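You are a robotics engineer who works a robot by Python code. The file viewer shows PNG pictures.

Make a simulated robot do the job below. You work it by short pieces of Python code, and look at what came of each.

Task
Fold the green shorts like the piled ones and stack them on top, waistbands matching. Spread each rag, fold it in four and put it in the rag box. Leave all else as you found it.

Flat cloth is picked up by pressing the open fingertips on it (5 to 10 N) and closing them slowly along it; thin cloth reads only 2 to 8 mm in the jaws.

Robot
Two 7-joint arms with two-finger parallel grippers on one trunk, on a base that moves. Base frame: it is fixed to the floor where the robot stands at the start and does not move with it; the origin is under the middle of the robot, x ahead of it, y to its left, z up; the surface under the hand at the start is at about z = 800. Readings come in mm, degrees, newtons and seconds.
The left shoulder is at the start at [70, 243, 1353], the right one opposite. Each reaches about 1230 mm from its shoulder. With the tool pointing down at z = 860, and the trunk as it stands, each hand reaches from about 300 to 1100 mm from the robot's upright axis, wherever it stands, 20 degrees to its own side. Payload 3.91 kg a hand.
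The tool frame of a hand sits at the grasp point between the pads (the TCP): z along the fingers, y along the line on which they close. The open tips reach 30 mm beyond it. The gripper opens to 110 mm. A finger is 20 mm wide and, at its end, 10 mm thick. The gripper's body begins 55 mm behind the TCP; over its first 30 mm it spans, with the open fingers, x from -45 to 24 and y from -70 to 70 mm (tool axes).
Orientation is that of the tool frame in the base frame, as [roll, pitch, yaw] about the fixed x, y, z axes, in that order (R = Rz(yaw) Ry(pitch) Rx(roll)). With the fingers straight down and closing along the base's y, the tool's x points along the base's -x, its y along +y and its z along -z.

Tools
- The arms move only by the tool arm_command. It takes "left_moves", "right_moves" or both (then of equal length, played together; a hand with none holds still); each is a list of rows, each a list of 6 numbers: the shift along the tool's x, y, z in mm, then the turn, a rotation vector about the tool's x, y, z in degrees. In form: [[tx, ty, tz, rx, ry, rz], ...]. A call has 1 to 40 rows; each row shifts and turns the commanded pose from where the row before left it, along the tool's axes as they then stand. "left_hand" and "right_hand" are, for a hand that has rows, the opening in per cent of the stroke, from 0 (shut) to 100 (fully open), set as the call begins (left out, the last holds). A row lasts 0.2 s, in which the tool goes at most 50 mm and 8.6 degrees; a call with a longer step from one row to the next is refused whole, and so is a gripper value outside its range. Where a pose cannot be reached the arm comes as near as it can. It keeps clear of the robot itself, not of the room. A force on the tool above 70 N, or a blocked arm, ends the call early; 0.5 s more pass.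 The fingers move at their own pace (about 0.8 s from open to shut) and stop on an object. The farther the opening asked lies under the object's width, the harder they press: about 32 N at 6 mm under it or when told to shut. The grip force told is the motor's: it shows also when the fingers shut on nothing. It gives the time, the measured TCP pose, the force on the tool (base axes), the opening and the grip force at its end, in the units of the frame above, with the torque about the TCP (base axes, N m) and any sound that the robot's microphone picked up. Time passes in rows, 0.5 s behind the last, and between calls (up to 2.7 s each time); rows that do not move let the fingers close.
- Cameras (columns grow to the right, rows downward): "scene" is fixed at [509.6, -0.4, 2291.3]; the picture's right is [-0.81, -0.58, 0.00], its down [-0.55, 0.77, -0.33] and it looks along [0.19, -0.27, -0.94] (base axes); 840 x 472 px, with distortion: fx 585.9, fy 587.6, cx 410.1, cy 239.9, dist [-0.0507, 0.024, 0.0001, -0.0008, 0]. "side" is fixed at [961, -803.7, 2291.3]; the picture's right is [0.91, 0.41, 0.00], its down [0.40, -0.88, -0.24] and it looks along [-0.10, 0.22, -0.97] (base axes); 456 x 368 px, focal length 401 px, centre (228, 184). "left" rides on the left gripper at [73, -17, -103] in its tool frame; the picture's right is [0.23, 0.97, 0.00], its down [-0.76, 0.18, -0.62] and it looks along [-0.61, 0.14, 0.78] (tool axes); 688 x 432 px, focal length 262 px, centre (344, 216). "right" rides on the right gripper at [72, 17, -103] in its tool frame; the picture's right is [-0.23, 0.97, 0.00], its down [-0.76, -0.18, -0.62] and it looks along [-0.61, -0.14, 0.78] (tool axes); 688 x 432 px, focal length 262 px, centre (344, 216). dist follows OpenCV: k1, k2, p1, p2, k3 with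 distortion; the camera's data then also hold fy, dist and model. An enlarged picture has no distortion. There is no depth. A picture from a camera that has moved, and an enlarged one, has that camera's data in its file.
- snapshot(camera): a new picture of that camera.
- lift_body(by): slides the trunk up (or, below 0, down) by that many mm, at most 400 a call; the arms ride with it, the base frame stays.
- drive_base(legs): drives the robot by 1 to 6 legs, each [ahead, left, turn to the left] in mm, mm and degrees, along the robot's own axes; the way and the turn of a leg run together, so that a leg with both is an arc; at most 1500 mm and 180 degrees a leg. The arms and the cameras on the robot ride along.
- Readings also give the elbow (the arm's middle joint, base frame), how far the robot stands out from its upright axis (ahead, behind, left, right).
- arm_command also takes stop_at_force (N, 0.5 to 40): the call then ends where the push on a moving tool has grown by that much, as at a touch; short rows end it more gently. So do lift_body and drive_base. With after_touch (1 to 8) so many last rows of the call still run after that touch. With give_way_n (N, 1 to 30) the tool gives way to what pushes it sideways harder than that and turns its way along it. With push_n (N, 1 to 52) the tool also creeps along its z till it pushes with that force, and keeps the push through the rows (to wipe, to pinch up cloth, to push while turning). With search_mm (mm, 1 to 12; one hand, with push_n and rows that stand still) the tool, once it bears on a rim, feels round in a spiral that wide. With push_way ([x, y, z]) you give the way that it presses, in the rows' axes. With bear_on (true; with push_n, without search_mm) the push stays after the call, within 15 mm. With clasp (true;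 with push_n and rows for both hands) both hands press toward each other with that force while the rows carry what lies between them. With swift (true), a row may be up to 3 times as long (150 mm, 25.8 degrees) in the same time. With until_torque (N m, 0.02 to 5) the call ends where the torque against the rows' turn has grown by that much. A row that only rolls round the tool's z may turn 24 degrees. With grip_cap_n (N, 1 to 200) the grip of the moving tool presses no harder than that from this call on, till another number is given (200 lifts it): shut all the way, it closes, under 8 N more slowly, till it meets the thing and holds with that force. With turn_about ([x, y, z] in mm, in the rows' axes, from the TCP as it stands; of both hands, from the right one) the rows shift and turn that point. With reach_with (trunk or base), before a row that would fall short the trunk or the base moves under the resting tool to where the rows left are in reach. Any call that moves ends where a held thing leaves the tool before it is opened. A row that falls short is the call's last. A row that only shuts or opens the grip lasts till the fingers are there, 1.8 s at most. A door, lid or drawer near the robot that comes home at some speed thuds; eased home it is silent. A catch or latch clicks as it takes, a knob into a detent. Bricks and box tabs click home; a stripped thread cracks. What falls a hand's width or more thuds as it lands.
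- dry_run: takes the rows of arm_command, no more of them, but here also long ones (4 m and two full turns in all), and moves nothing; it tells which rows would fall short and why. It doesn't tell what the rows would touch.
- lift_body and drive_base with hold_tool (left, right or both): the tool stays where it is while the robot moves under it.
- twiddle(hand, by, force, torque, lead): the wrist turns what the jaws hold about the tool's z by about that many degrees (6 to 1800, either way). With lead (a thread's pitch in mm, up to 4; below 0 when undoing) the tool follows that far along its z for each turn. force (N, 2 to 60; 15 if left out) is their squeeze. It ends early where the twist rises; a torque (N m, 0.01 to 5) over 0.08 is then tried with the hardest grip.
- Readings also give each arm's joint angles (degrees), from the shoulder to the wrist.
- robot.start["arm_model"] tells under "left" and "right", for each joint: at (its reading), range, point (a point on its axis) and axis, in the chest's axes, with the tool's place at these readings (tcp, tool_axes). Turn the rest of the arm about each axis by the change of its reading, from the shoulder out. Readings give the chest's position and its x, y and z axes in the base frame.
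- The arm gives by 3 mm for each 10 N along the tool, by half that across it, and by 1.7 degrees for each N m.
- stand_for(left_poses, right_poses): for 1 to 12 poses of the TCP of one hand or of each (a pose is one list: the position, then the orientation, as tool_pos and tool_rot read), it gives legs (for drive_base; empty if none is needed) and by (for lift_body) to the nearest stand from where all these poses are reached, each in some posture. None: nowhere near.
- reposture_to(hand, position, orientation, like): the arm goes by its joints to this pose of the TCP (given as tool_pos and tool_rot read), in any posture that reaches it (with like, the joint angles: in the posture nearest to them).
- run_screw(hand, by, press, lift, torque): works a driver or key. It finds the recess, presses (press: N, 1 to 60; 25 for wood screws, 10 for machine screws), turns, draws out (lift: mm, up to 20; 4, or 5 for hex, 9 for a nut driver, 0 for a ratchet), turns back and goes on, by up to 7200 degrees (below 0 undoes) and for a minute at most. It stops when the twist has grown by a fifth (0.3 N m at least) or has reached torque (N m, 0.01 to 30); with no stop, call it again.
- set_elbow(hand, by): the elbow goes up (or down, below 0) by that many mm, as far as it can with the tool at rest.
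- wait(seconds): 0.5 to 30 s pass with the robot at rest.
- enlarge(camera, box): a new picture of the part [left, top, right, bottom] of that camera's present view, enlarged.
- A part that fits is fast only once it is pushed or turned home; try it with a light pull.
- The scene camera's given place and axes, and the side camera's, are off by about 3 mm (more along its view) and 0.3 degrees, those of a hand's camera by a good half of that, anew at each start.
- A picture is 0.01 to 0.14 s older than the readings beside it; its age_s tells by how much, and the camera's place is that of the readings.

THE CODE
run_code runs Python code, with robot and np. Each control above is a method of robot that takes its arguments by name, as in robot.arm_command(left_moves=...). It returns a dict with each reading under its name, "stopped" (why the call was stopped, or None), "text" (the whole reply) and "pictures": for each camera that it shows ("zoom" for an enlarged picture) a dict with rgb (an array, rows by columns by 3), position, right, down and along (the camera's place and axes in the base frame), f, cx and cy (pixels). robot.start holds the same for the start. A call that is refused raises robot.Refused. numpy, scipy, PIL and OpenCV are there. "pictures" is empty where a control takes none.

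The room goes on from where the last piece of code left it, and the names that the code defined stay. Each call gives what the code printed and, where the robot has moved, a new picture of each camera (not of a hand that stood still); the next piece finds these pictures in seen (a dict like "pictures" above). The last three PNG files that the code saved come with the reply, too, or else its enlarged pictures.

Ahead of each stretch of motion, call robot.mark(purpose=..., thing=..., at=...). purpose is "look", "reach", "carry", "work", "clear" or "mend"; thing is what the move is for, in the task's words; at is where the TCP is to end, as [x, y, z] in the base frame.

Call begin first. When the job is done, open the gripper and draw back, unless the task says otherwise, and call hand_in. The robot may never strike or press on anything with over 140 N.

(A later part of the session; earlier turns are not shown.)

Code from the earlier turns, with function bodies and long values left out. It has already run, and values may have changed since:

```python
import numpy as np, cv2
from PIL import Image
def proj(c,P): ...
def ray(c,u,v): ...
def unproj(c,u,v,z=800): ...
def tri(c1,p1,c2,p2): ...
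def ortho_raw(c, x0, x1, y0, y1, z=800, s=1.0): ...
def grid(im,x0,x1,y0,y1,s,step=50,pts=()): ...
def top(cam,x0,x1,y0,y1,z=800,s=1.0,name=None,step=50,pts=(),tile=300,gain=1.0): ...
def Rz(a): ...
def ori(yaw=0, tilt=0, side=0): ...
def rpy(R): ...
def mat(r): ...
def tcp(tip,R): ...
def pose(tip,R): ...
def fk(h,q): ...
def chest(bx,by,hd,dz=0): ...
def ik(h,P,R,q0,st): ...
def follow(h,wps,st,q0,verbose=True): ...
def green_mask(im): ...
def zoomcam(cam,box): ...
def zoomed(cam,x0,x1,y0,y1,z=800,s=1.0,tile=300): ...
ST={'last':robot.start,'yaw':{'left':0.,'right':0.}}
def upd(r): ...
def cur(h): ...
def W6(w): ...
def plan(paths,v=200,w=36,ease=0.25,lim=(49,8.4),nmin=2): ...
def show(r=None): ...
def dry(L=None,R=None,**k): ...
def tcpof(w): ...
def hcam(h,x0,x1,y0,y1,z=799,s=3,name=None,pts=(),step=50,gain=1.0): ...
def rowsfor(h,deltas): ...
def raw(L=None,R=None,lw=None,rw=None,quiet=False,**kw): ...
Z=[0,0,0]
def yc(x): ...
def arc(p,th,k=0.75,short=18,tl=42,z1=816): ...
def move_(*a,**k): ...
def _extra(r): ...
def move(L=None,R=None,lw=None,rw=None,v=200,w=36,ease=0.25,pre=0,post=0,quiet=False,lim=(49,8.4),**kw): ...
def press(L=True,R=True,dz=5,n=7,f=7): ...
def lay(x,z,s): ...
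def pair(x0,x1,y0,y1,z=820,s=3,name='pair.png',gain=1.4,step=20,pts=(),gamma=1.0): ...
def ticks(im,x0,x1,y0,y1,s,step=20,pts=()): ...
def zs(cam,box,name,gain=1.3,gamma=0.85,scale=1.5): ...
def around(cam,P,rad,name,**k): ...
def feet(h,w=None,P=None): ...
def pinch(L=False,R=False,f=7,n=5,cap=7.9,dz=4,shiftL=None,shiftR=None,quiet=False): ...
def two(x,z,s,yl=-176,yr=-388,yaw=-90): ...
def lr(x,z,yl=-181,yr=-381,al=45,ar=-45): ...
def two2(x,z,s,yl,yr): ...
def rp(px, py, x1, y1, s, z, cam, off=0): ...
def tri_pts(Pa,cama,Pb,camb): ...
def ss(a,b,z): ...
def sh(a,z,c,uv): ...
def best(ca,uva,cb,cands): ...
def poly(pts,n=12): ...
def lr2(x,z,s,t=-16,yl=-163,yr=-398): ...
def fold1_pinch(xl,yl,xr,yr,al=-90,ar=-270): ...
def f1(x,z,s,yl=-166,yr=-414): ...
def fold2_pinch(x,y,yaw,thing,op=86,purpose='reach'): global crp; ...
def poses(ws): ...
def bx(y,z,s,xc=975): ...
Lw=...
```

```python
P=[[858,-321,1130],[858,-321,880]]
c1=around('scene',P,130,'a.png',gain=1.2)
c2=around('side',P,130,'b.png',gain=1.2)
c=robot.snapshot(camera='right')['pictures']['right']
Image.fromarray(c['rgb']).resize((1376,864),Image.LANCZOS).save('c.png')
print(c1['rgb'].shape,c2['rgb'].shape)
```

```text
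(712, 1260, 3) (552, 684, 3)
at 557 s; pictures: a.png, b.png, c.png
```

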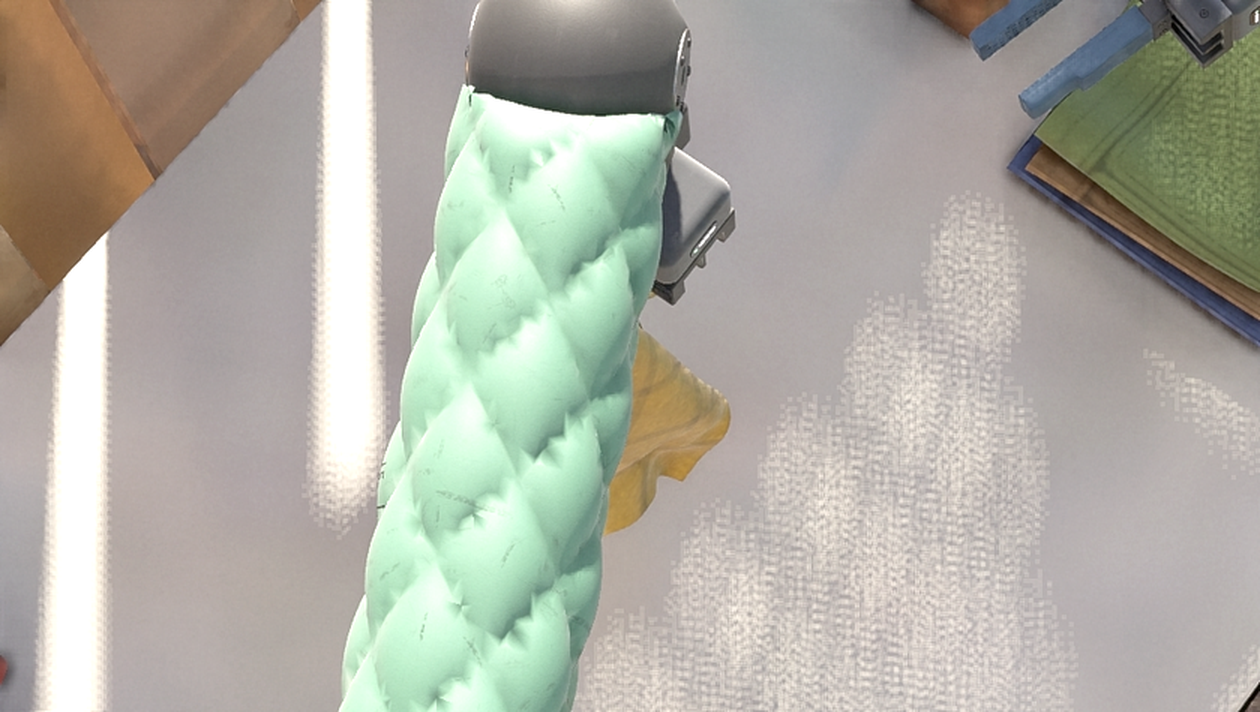

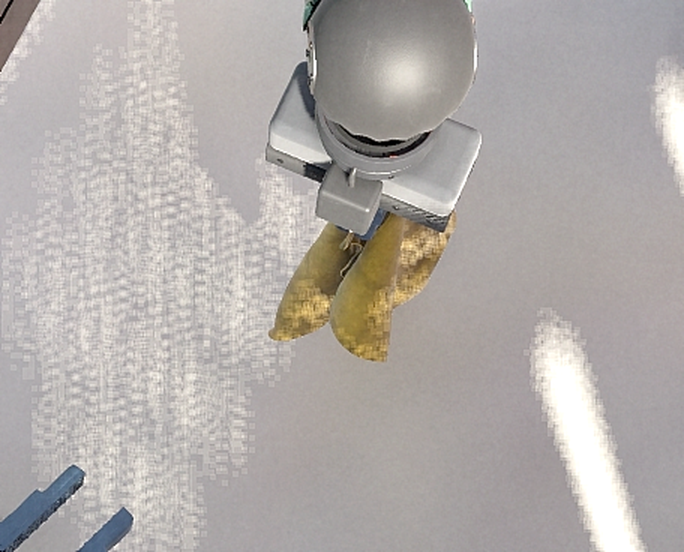

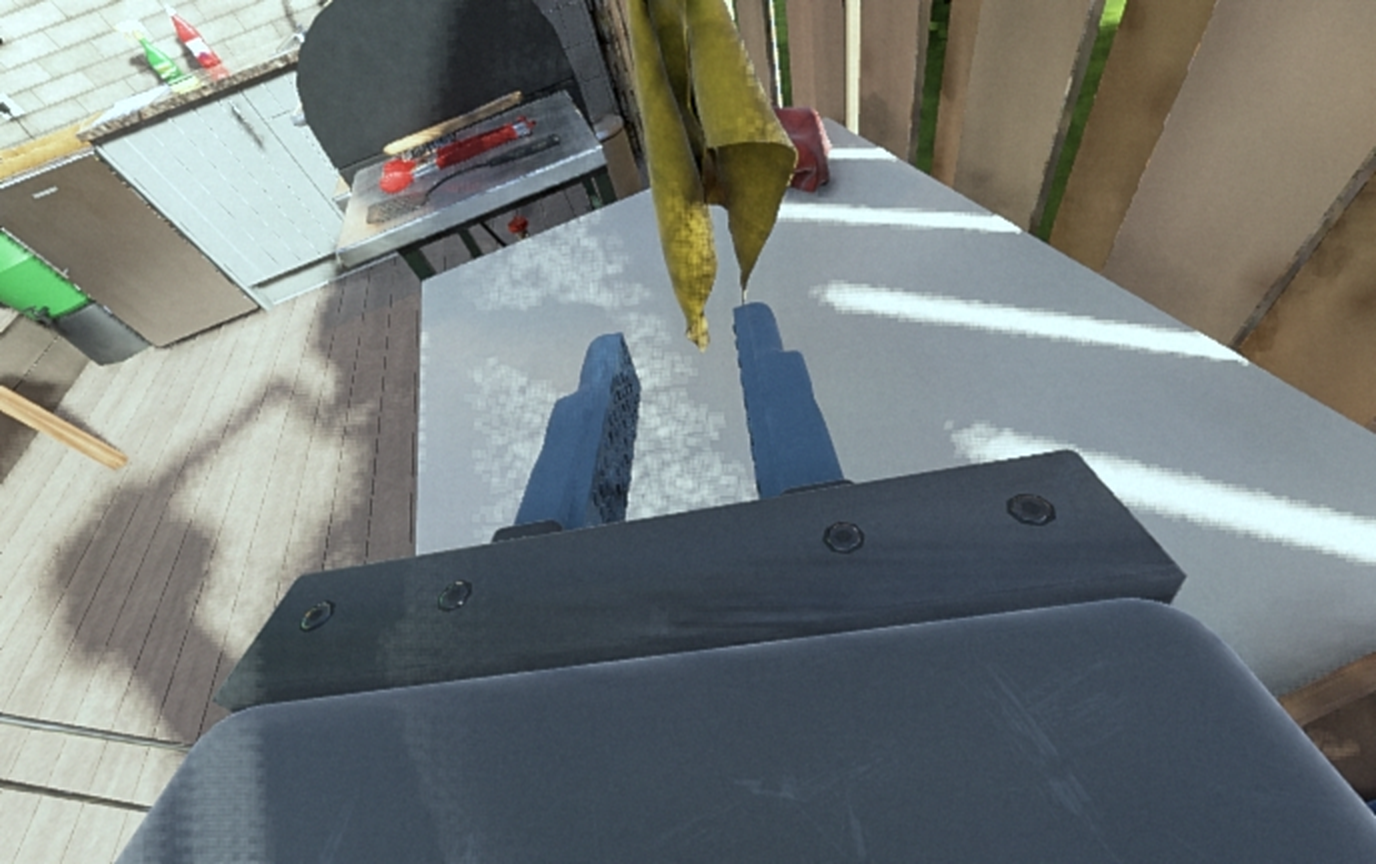

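```python
cr=zs('right',[290,40,430,200],'c.png',gain=1.5,gamma=0.8)
c1=around('scene',[[840,-360,960],[840,-360,880]],70,'a.png',gain=1.2)
c2=around('side',[[850,-350,960],[850,-350,880]],85,'b.png',gain=1.3)
print(cr['rgb'].shape,c1['rgb'].shape,c2['rgb'].shape)
```

```text
(648, 1032, 3) (712, 1260, 3) (552, 684, 3)
at 557 s; pictures: c.png, a.png, b.png
```

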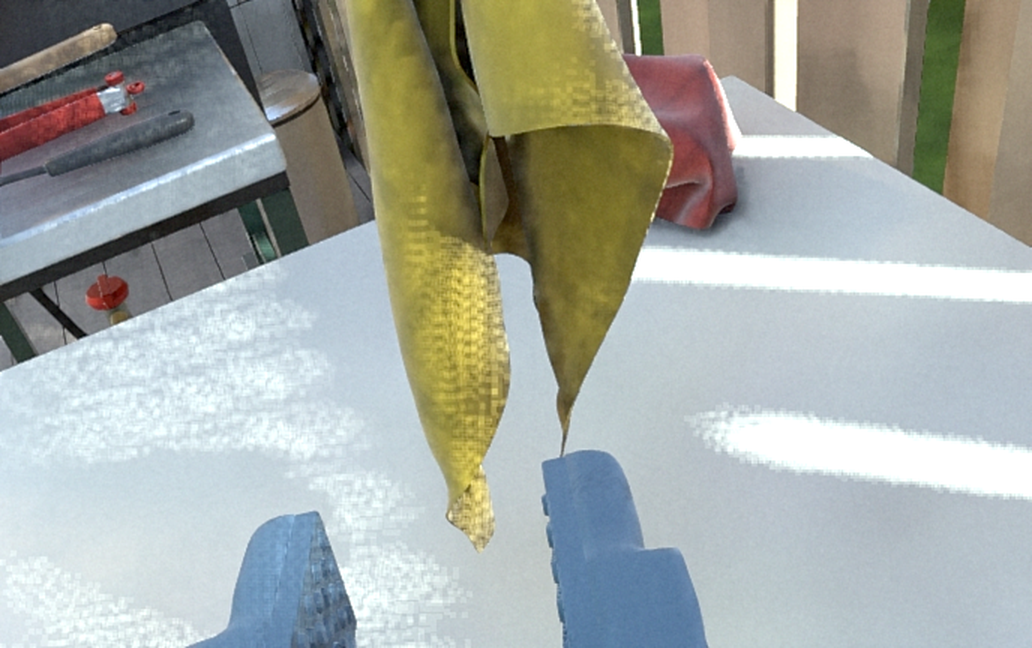

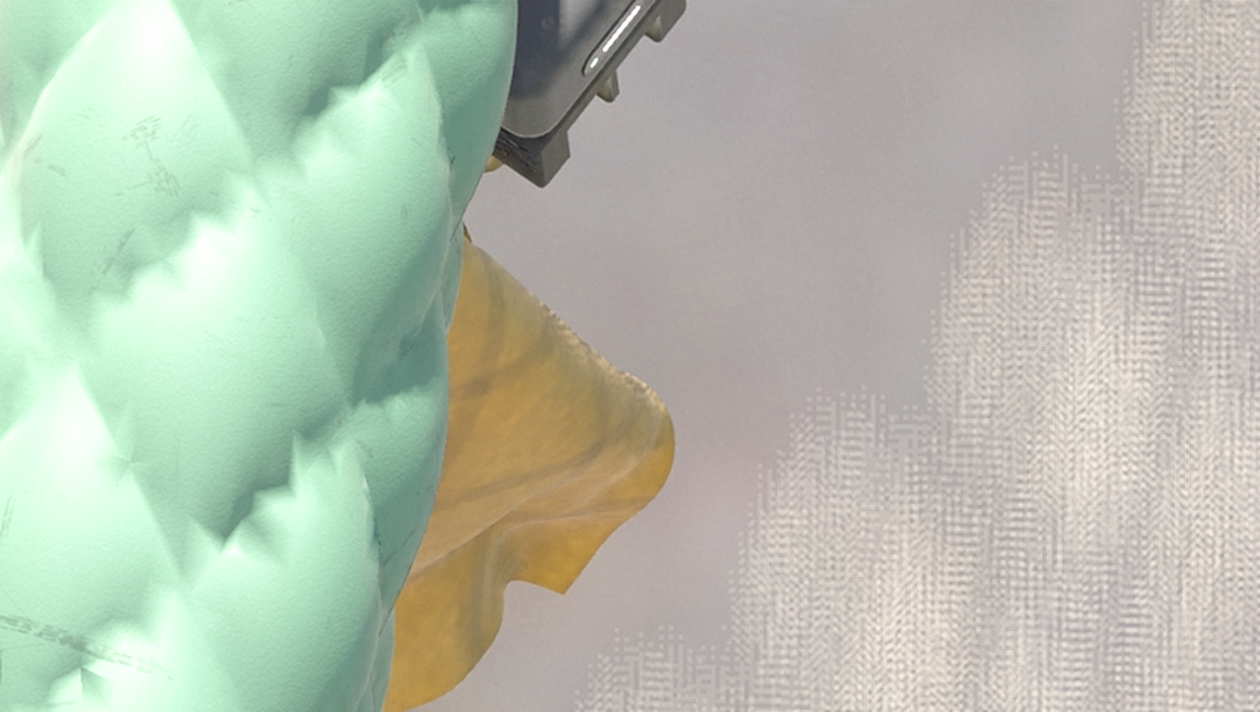

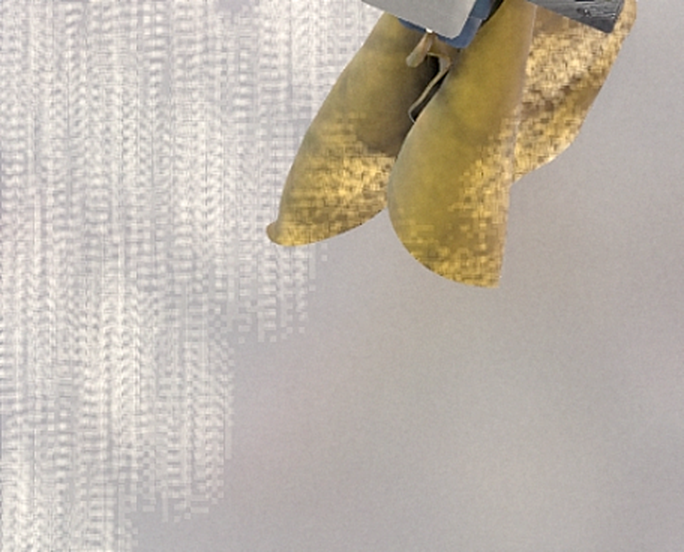

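```python
print('tip A', tri(cr,(481,551),c1,(565,594)))
print('tip A knee', tri(cr,(447,516),c1,(674,445)), tri(cr,(447,516),c2,(267,233)), tri(c1,(674,445),c2,(267,233)))
print('hem', best(cr,(484,466),c2,poly([(275,243),(330,237),(385,208)])), best(cr,(510,370),c2,poly([(275,243),(330,237),(385,208)])))
print('lobe', tri(cr,(670,145),c2,(500,285)))
print('lobe hem',best(cr,(490,135),c2,poly([(500,285),(440,275),(400,240),(388,200),(412,125)])),best(cr,(600,126),c2,poly([(500,285),(440,275),(400,240),(388,200),(412,125)])))
# project tip A in side
P=tri(cr,(481,551),c1,(565,594))[0]
print(proj(c2,P))
for z in [880,900,920,940,960]: print(z, unproj(cr,563,456,z).round(0), proj(c2,unproj(cr,563,456,z))[0].round(0), proj(c1,unproj(cr,563,456,z))[0].round(0))
```

```text
tip A (array([ 829.12, -313.34,  887.35]), np.float64(1.1681870264179741))
tip A knee (array([ 816.16, -346.27,  939.05]), np.float64(5.912068518676517)) (array([ 816.93, -342.45,  933.85]), np.float64(6.103744404444052)) (array([ 819.76, -345.94,  939.52]), np.float64(1.5077485343555024))
hem (array([ 830.4, -350.7,  955.6]), 0.4, (np.float64(289.0), np.float64(242.0))) (array([ 845. , -356.1,  990.9]), 0.3, (np.float64(325.0), np.float64(238.0)))
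lobe (array([ 906.57, -362.31, 1040.84]), np.float64(5.781894774278895))
lobe hem (array([ 861.1, -333. , 1051.5]), 0.5, (np.float64(408.0), np.float64(138.0))) (array([ 879.1, -371.6, 1059. ]), 0.3, (np.float64(413.0), np.float64(252.0)))
(array([317.47, 213.91]), np.float64(1481.8013907855914))
880 [ 886. -268.  880.] [503. 177.] [269. 617.]
900 [ 878. -293.  900.] [462. 208.] [352. 531.]
920 [ 870. -318.  920.] [419. 240.] [436. 444.]
940 [ 862. -343.  940.] [374. 272.] [522. 355.]
960 [ 853. -368.  960.] [328. 306.] [610. 264.]
at 557 s; pictures: none, as the robot has not moved
```

```python
ph=poly([(565,594),(530,583),(508,583),(503,610),(495,650),(460,685),(400,710)])
for q in [(488,542),(495,525),(492,495),(485,470)]:
    print(q,best(cr,q,c1,ph))
pn=poly([(565,594),(600,545),(650,503),(672,470),(674,440),(660,400)])
for q in [(470,538),(458,527),(447,516)]:
    print(q,best(cr,q,c1,pn))
cz=zs('right',[335,140,375,185],'c.png',gain=1.1,gamma=1.0)
print(cr['f'],c1['f'],cr['position'])
```

```text
(488, 542) (array([ 832.9, -311.9,  889. ]), 0.3, (np.float64(550.0), np.float64(589.0)))
(495, 525) (array([ 839.8, -301.8,  887.3]), 0.0, (np.float64(503.0), np.float64(608.0)))
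(492, 495) (array([ 848.4, -268.9,  876. ]), 2.3, (np.float64(400.0), np.float64(710.0)))
(485, 470) (array([ 847. , -266.7,  888.6]), 5.5, (np.float64(400.0), np.float64(710.0)))
(470, 538) (array([ 821.6, -333.8,  913.7]), 0.0, (np.float64(638.0), np.float64(514.0)))
(458, 527) (array([ 818.2, -336.8,  923.8]), 0.9, (np.float64(654.0), np.float64(498.0)))
(447, 516) (array([ 816.2, -335.3,  929.7]), 2.1, (np.float64(654.0), np.float64(498.0)))
1060.0500000000002 6055.950000000001 [ 761.  -648.  1183.3]
at 557 s; pictures: c.png
```

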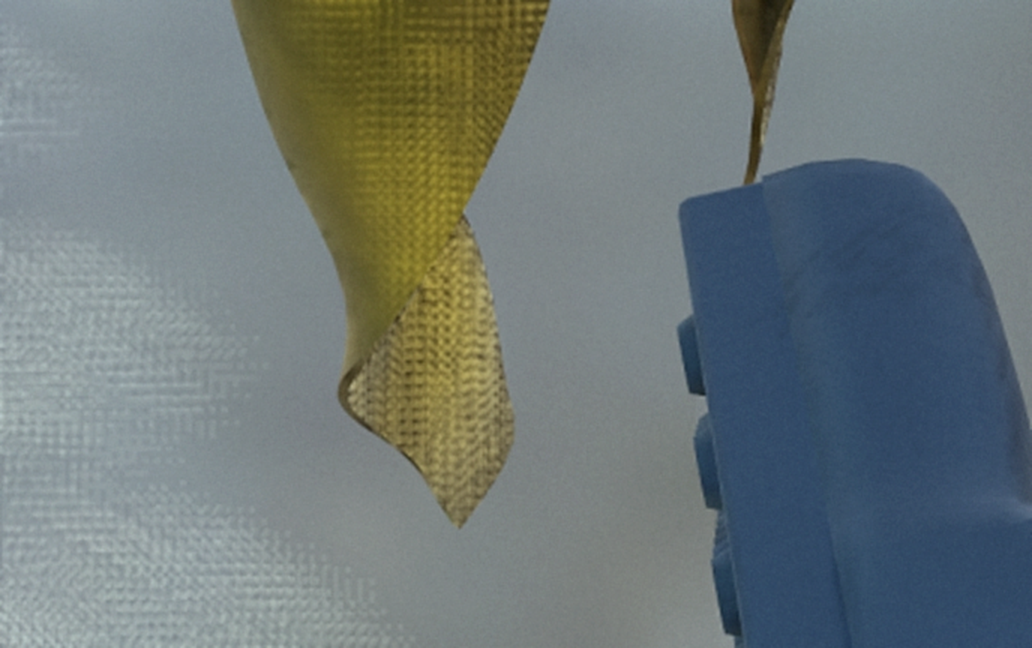

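```python
G=np.array([833.5,-303,907,-112,78,0.]); ax=ori(*G[3:])[:,2]; print(ax.round(2))
def back(G,d): 
    g=np.array(G,float).copy(); g[:3]-=ori(*g[3:])[:,2]*d; return g
Rw=[list(back(G,150)+[0,0,25,0,0,0]),list(back(G,62))]
dry(R=Rw+[list(G)])
robot.mark(purpose='reach',thing='corner of the yellow rag',at=tcpof(G))
move(R=Rw,rw=27,v=170,post=1)
cr=around('right',[[829,-313,887],[820,-340,935]],45,'c.png',gain=1.3)
c1=around('scene',[[829,-330,900]],70,'a.png',gain=1.2)
print(proj(cr,[[829,-313,887],list(G[:3])])[0])
```

```text
[ 0.37  0.91 -0.21]
9 every row is in reach
left tip [ 858.  -320.2 1138.6  -89.9    0.1   -0.3] w 2.6 grip 31.6 F [0.4, -0.9, -0.4] q [ 84.  53. -82. 116.  87. -95. -27.] elb [587.0, 104.0, 1325.0]
right tip [ 810.5 -358.3  919.2 -109.9   78.    -2. ] w 27.5 grip 0.1 F [-0.8, 0.2, 2.7] q [  31.   27.  -64.  108. -132.   19.   -9.] elb [492.0, -1003.0, 939.0]
t 558.9 base [156.4, -545.6, -0.4] stopped None
[[535.22 382.73]
 [516.19 280.85]]
at 560 s; pictures: scene, right, side, c.png, a.png
```

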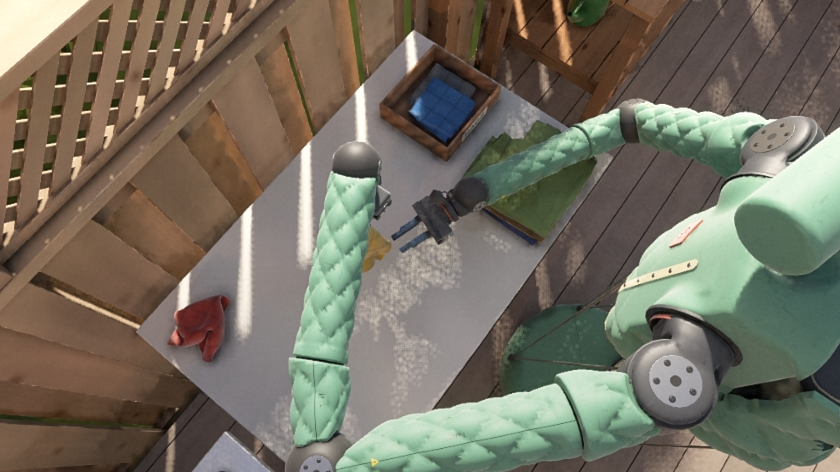

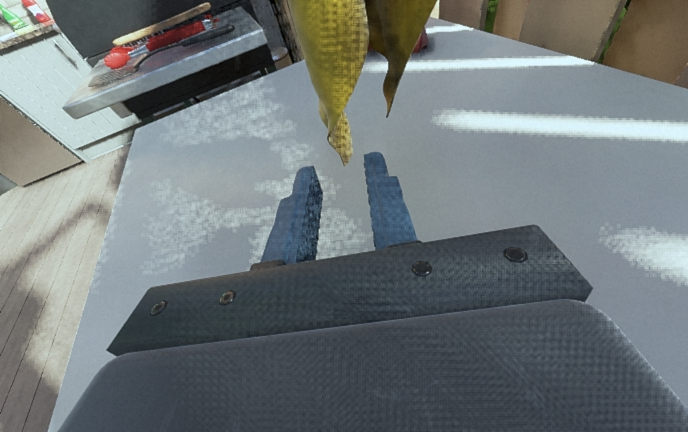

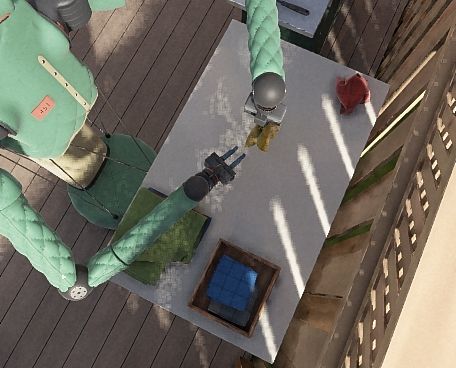

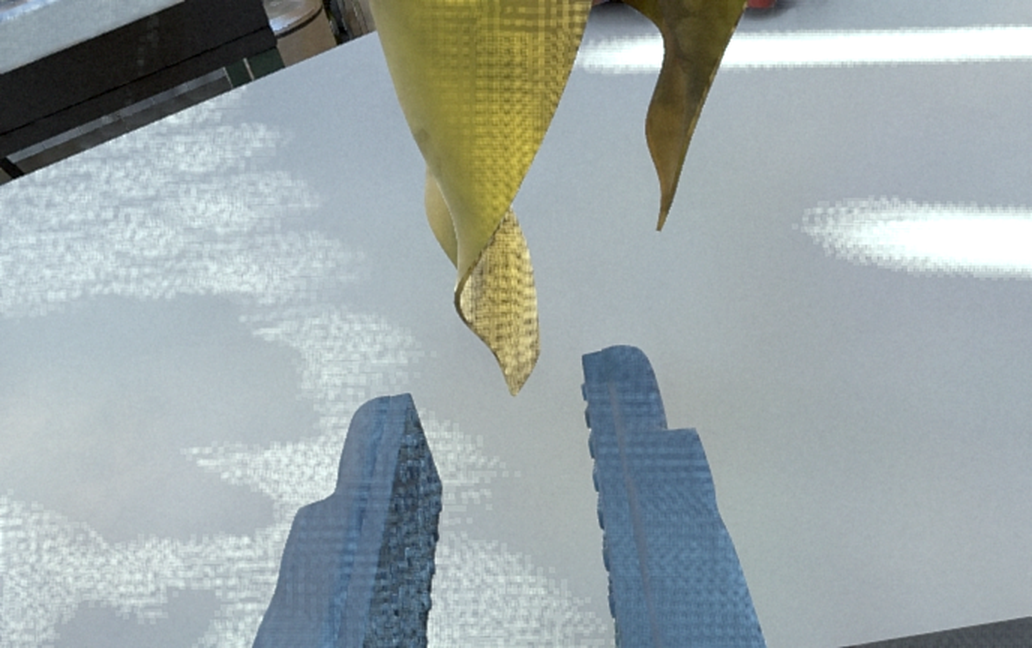

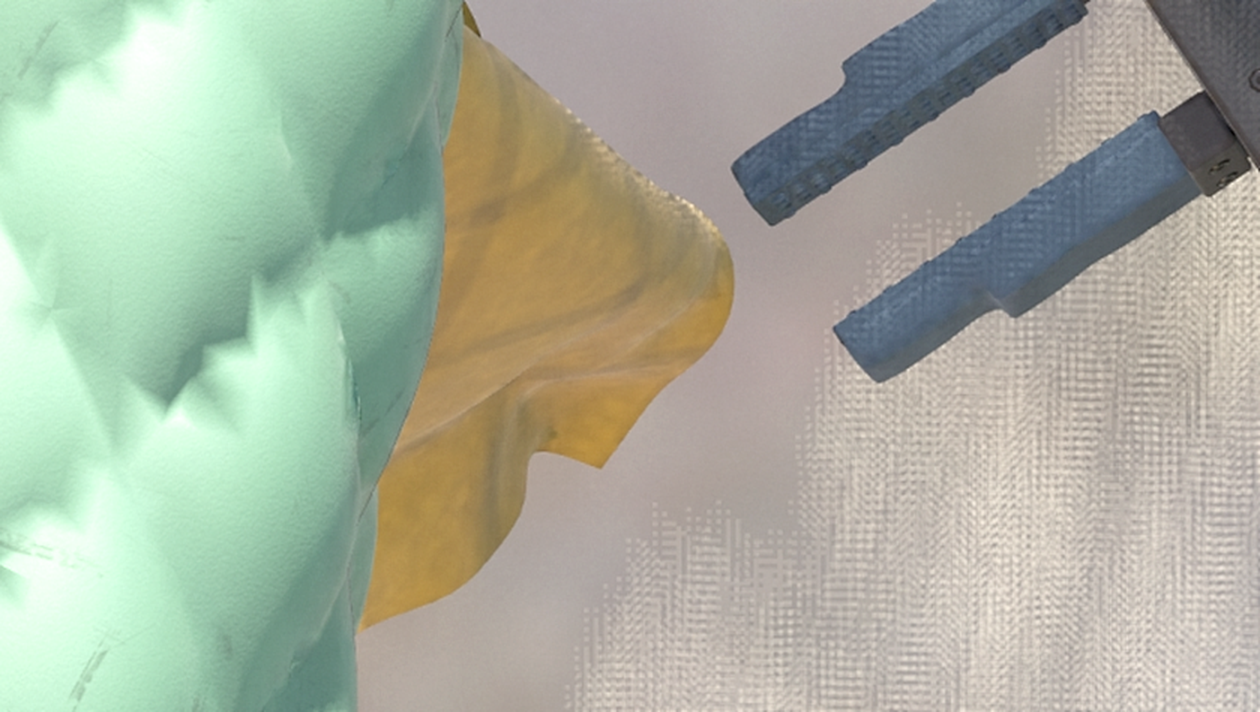

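```python
P,e=tri(cr,(514,395),c1,(601,468)); print(P,e)
print(tri(cr,(539,355),c1,(530,462)))
G=np.array([833.5,-303,907,-112,78,0.]); G[:3]+=P-np.array([829.1,-313.3,887.4]); print(G)
move(R=[list(G)],v=90,quiet=True)
raw(R=[Z]*2,rw=0,grip_cap_n=30)
cr=zs('right',[280,100,420,240],'c.png',gain=1.3)
```

```text
[ 825.74 -313.36  887.2 ] 5.003225796700593
(array([ 836.87, -305.68,  888.49]), np.float64(6.318103629914128))
[ 830.14 -303.06  906.8  -112.     78.      0.  ]
left tip [ 858.4 -319.4 1138.3  -89.9    0.1   -0.3] w 2.6 grip 31.7 F [0.5, -0.8, -0.9] q [ 84.  53. -82. 116.  87. -95. -27.] elb [587.0, 104.0, 1324.0]
right tip [ 830.9 -303.1  907.3 -113.5   77.8    1.7] w 1.9 grip 32.6 F [-1.1, 0.4, 3.2] q [  32.   21.  -65.  102. -133.   19.  -10.] elb [511.0, -947.0, 926.0]
t 563.0 base [156.4, -545.6, -0.4] stopped None
at 563 s; pictures: scene, right, side, c.png
```

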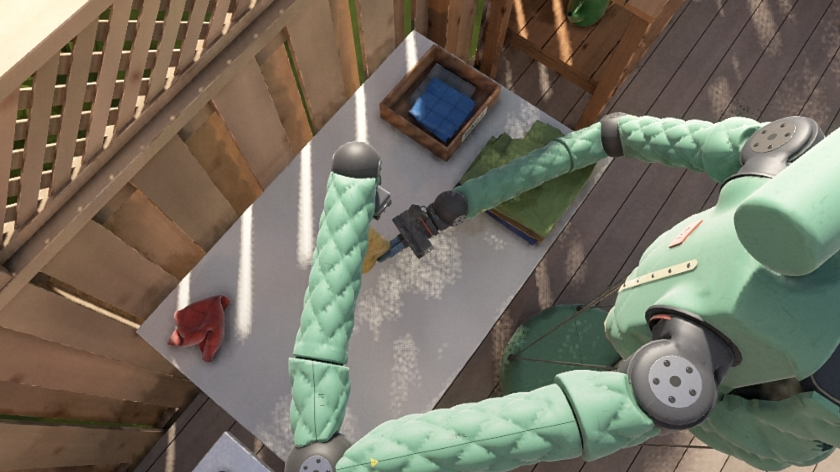

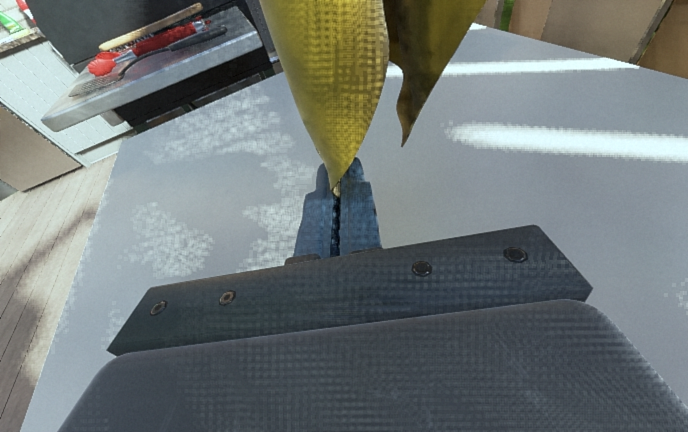

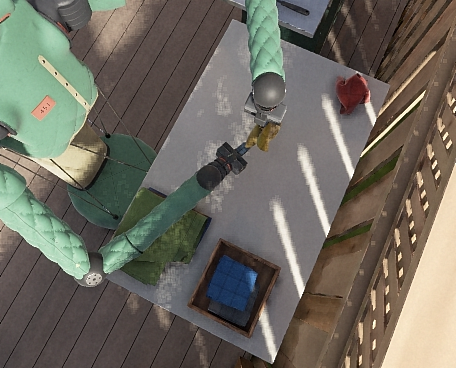

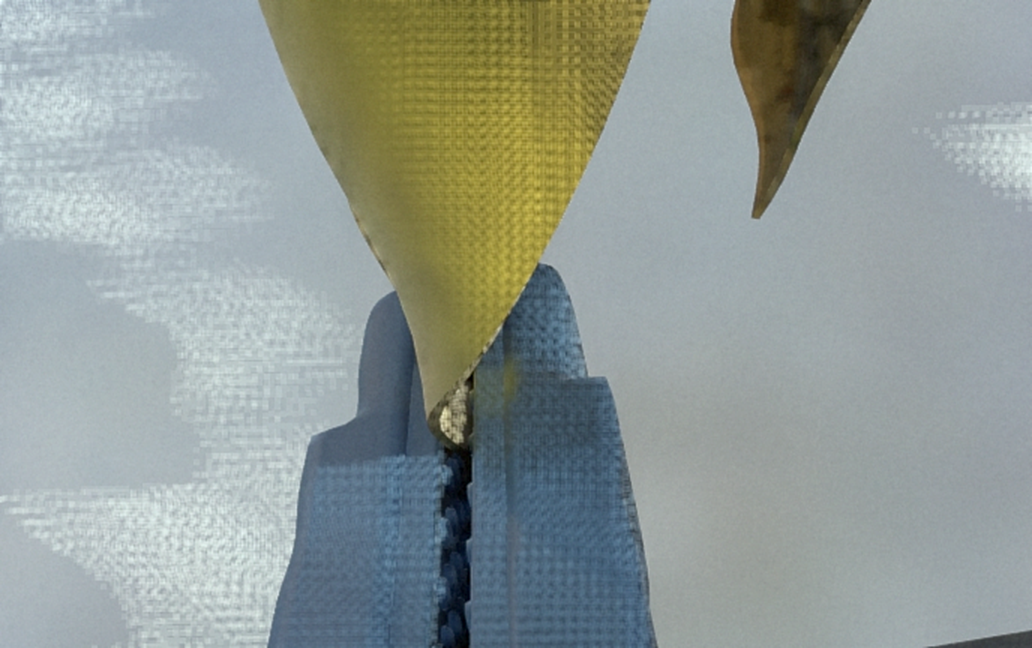

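```python
Rw=[[828,-395,975,-106,52,0],[828,-450,1110,-96,12,0]]
Lw=[[858,-270,1135,-90,0,0],[855,-225,1100,-90,-10,0]]
dry(L=Lw,R=Rw)
Rw2=[[826,-440,1165,-92,-5,0],[820,-410,1208,-90,-15,0]]
Lw2=[[860,-180,1090,-95,-30,0],[870,-215,965,-105,-66,0]]
dry(L=Lw+Lw2,R=Rw+Rw2)
robot.mark(purpose='work',thing='yellow rag (hand over to its corner)',at=tcpof(Rw[-1]))
move(L=Lw,R=Rw,v=180,w=38)
```

```text
11 every row is in reach
21 every row is in reach
left tip [ 855.2 -226.  1100.7  -90.3   -9.7   -0. ] w 2.6 grip 32.4 F [0.2, -1.7, -0.6] q [ 78.  64. -79. 115.  91. -85. -40.] elb [496.0, 168.0, 1308.0]
right tip [ 826.  -449.9 1109.6  -96.4   12.1   -0.1] w 1.9 grip 31.7 F [-0.7, -0.3, 0.4] q [  72.   24.  -72.  111. -103.   93.   -1.] elb [710.0, -975.0, 1209.0]
t 565.7 base [156.4, -545.6, -0.4] stopped None
at 566 s; pictures: scene, right, left, side
```

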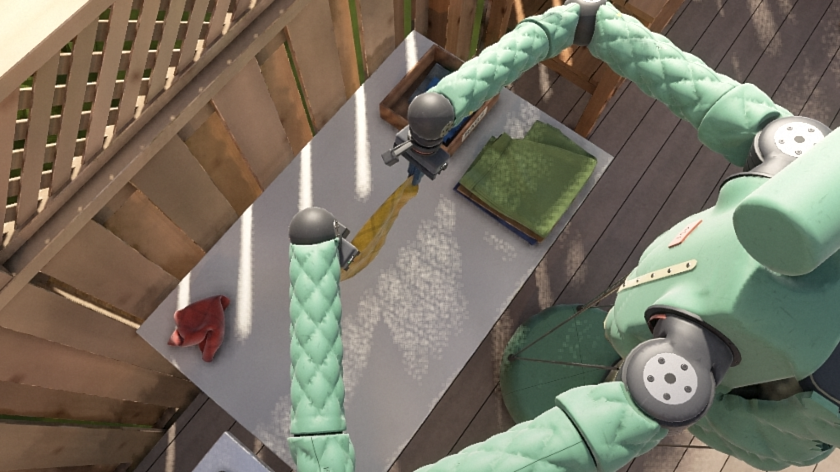

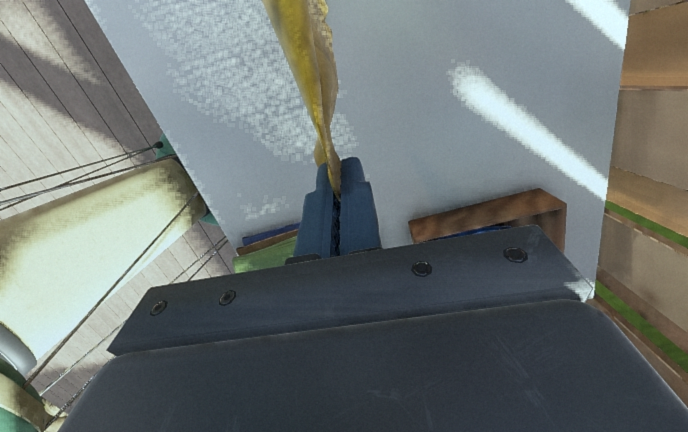

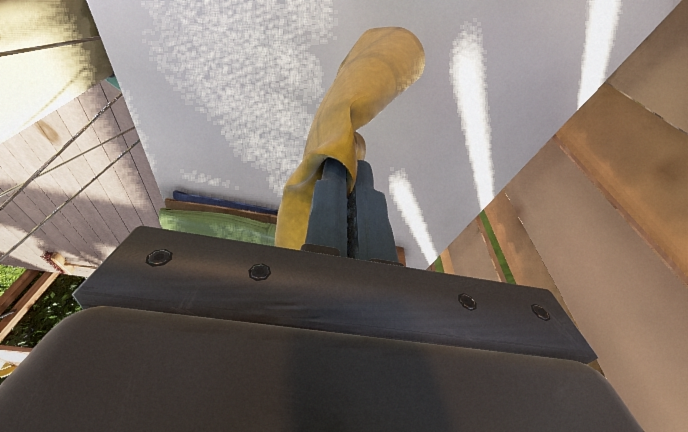

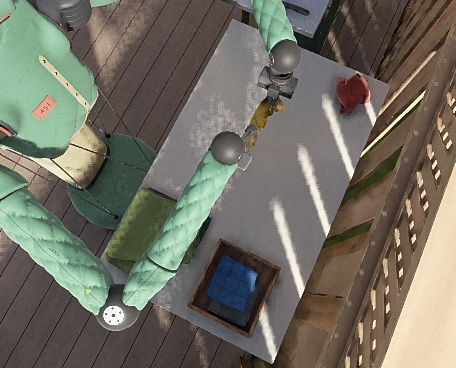

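```python
Rw2=[[826,-447,1150,-94,2,0],[824,-435,1195,-92,-10,0],[820,-410,1208,-90,-15,0]]
Lw2=[[856,-205,1115,-90,-16,0],[862,-160,1080,-95,-38,0],[872,-215,985,-105,-66,0]]
robot.mark(purpose='reach',thing='next corner of the yellow rag',at=tcpof(Lw2[-1]))
move(L=Lw2,R=Rw2,lw=30,v=160,w=36,pre=3,post=3)
P=[[820,-400,1200],[820,-400,800]]
cl=robot.snapshot(camera='left')['pictures']['left']
c1=around('scene',[[820,-400,1050],[820,-400,900]],110,'a.png',gain=1.2)
c2=around('side',[[820,-400,1050],[820,-400,900]],110,'b.png',gain=1.2)
```

```text
left tip [ 871.9 -215.6  984.4 -104.8  -66.3   -0.1] w 29.4 grip 0.0 F [0.3, -1.2, 0.1] q [ 54.  63. -71.  90. 143. -74. -98.] elb [465.0, 162.0, 1206.0]
right tip [ 819.8 -409.8 1207.7  -90.1  -14.9   -0.3] w 1.9 grip 31.9 F [-0.4, -0.6, -0.1] q [103.  11. -97. 100. -79.  98.  -2.] elb [749.0, -854.0, 1476.0]
t 570.3 base [156.4, -545.6, -0.4] stopped None
at 572 s; pictures: scene, right, left, side, a.png, b.png
```

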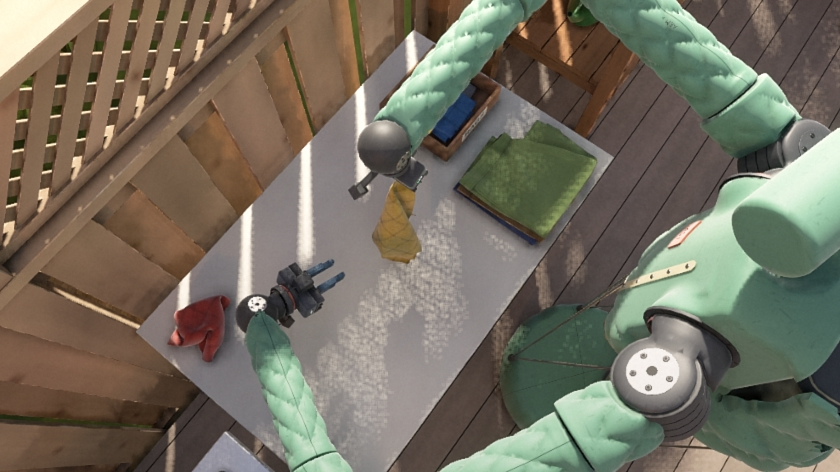

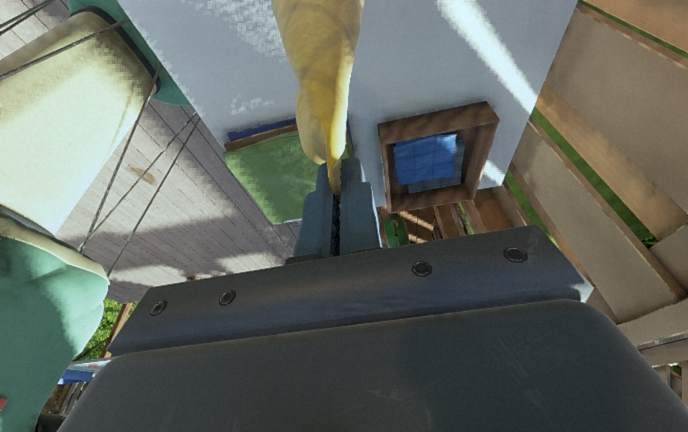

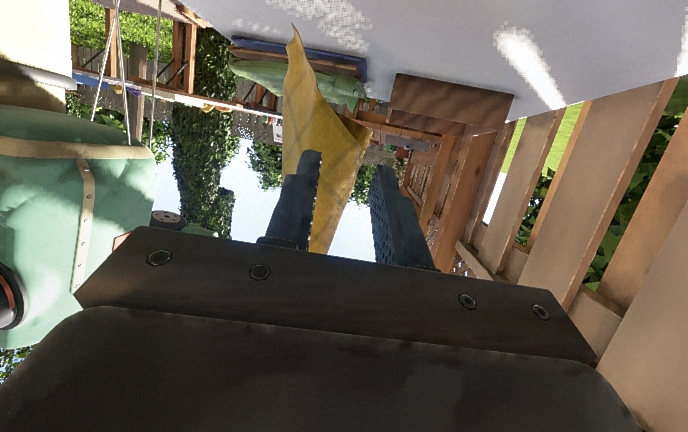

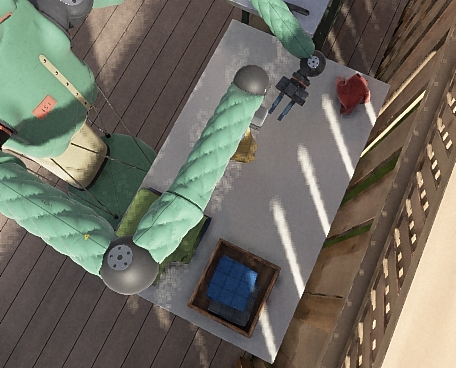

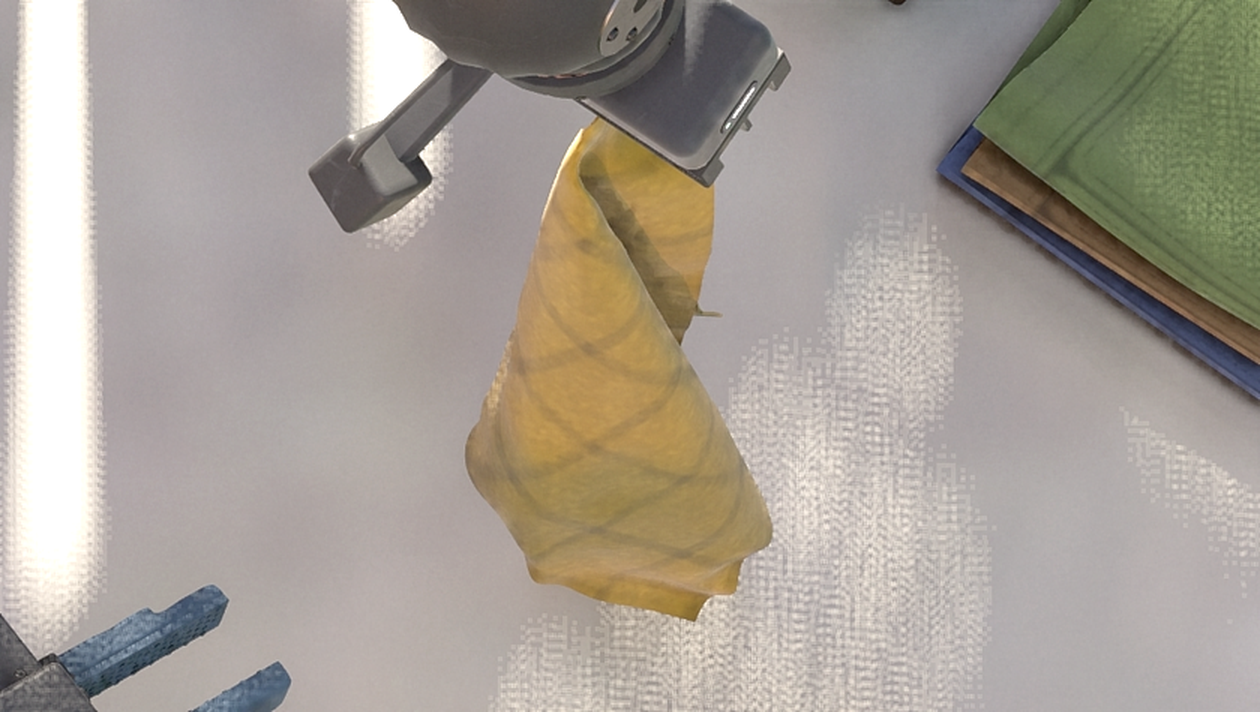

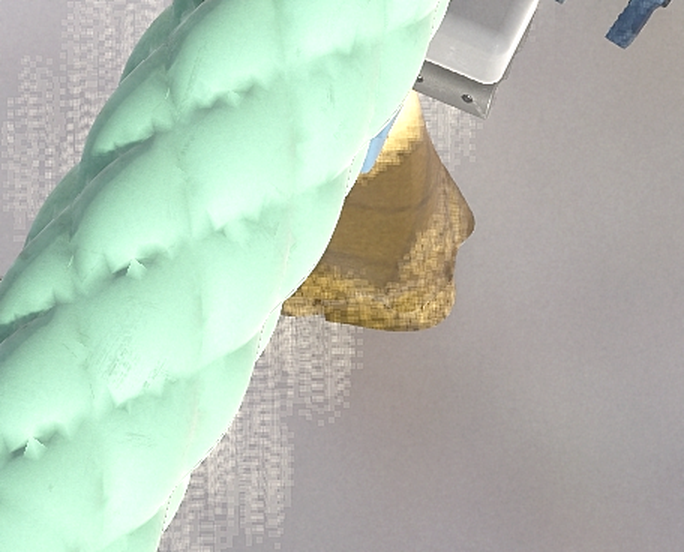

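```python
cl=zs('left',[230,10,430,260],'a.png',gain=1.5,gamma=0.8)
cr=zs('right',[240,0,420,200],'b.png',gain=1.2)
c1=around('scene',[[800,-400,980]],70,'c.png',gain=1.2)
```

```text
at 576 s; pictures: a.png, b.png, c.png
```

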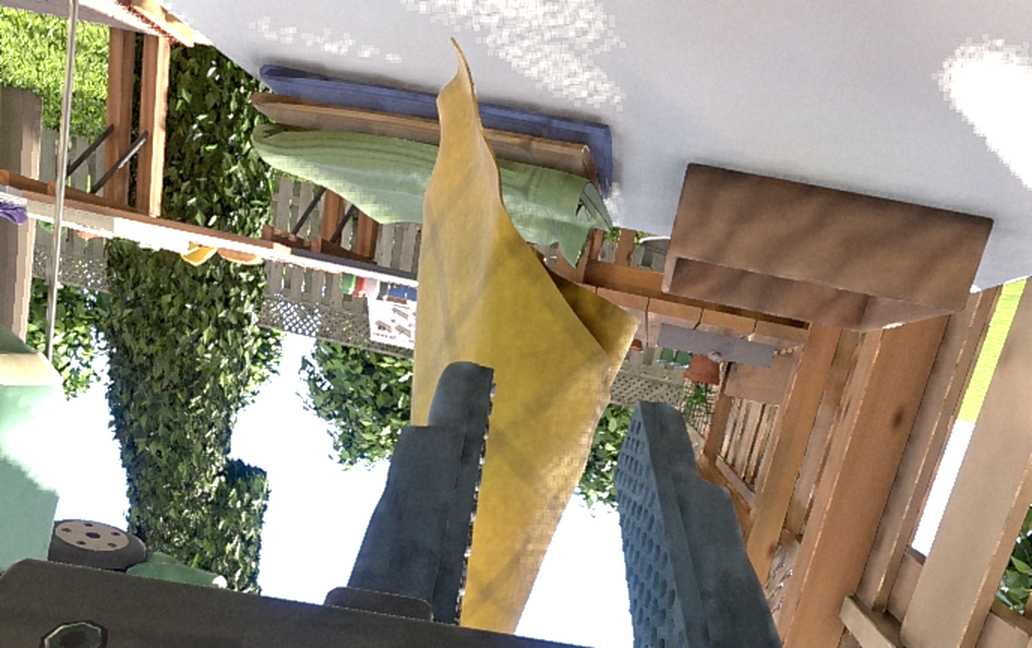

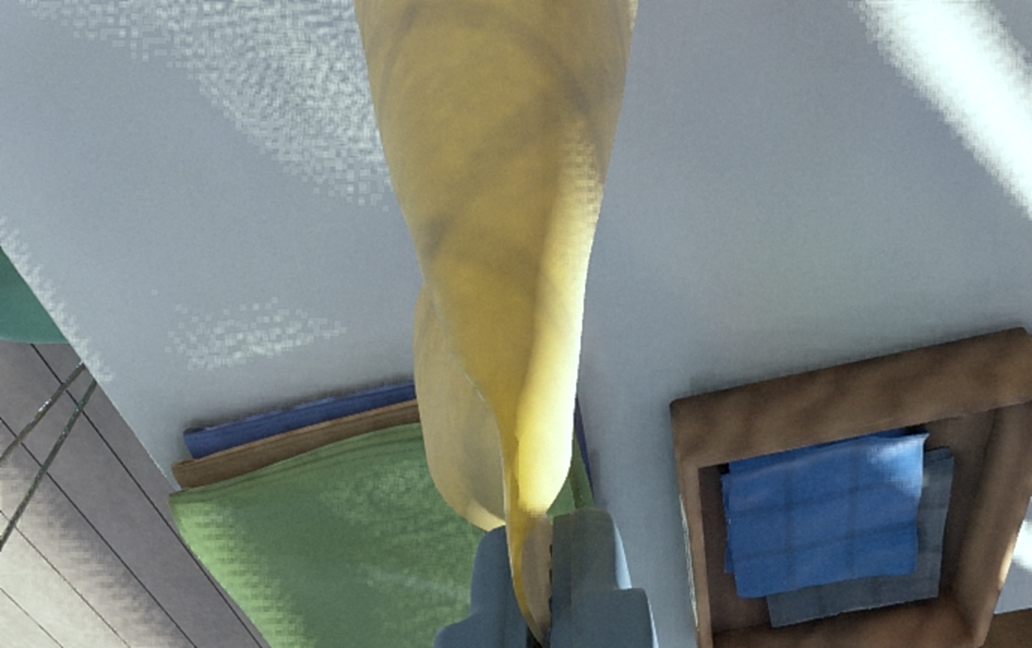

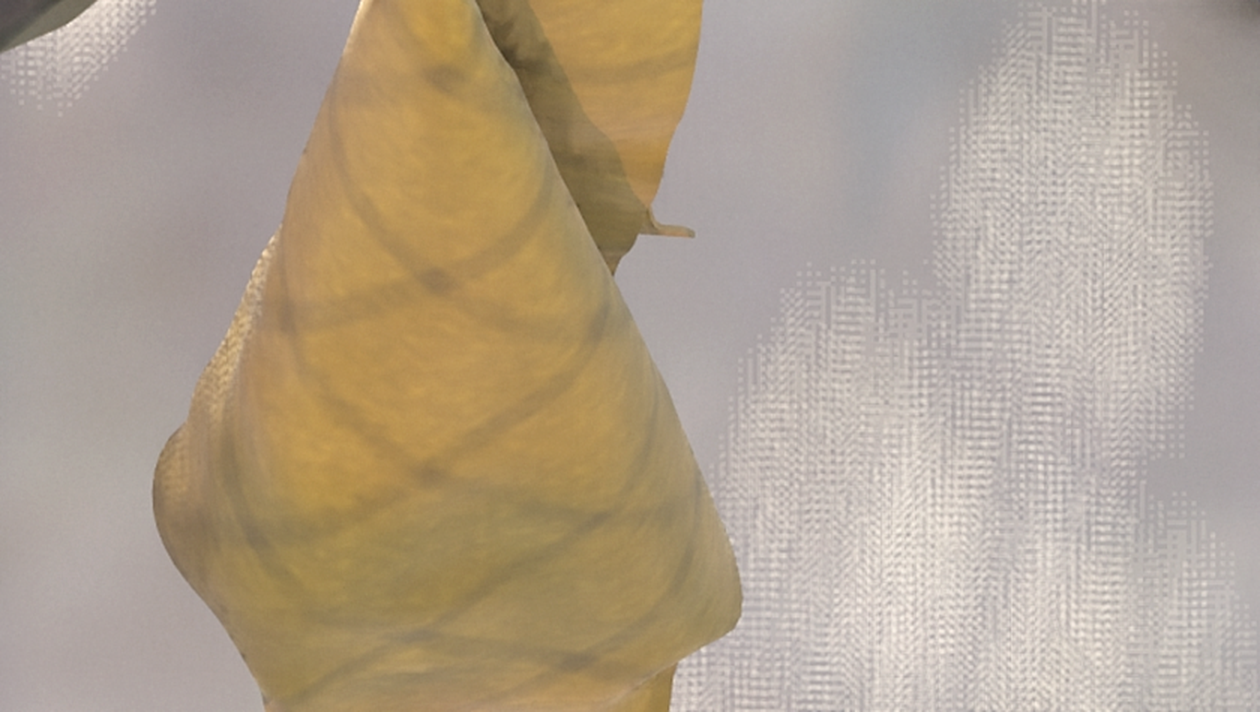

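```python
Rw=[[815,-405,1208,-155,-15,0],[810,-395,1208,-222,-15,0]]
dry(R=Rw)
robot.mark(purpose='work',thing='yellow rag (turn its corner to the left hand)',at=tcpof(Rw[-1]))
move(R=Rw,v=100,w=40,post=4)
cl=zs('left',[230,10,430,260],'a.png',gain=1.5,gamma=0.8)
c1=around('scene',[[810,-400,1020],[810,-400,900]],90,'b.png',gain=1.2)
c2=around('side',[[810,-400,1020],[810,-400,900]],100,'c.png',gain=1.2)
```

```text
19 every row is in reach
left tip [ 871.9 -215.6  984.5 -104.8  -66.3   -0.1] w 29.4 grip 0.1 F [0.2, -1.3, 0.0] q [ 54.  63. -71.  90. 143. -74. -98.] elb [465.0, 162.0, 1206.0]
right tip [ 809.6 -394.9 1208.4 -221.9  -15.    -0.2] w 1.9 grip 31.9 F [-0.5, -0.8, 0.4] q [ 108.   18. -103.  102.  -62.   71.  120.] elb [727.0, -919.0, 1511.0]
t 580.4 base [156.4, -545.6, -0.4] stopped None
at 582 s; pictures: scene, right, side, a.png, b.png, c.png
```

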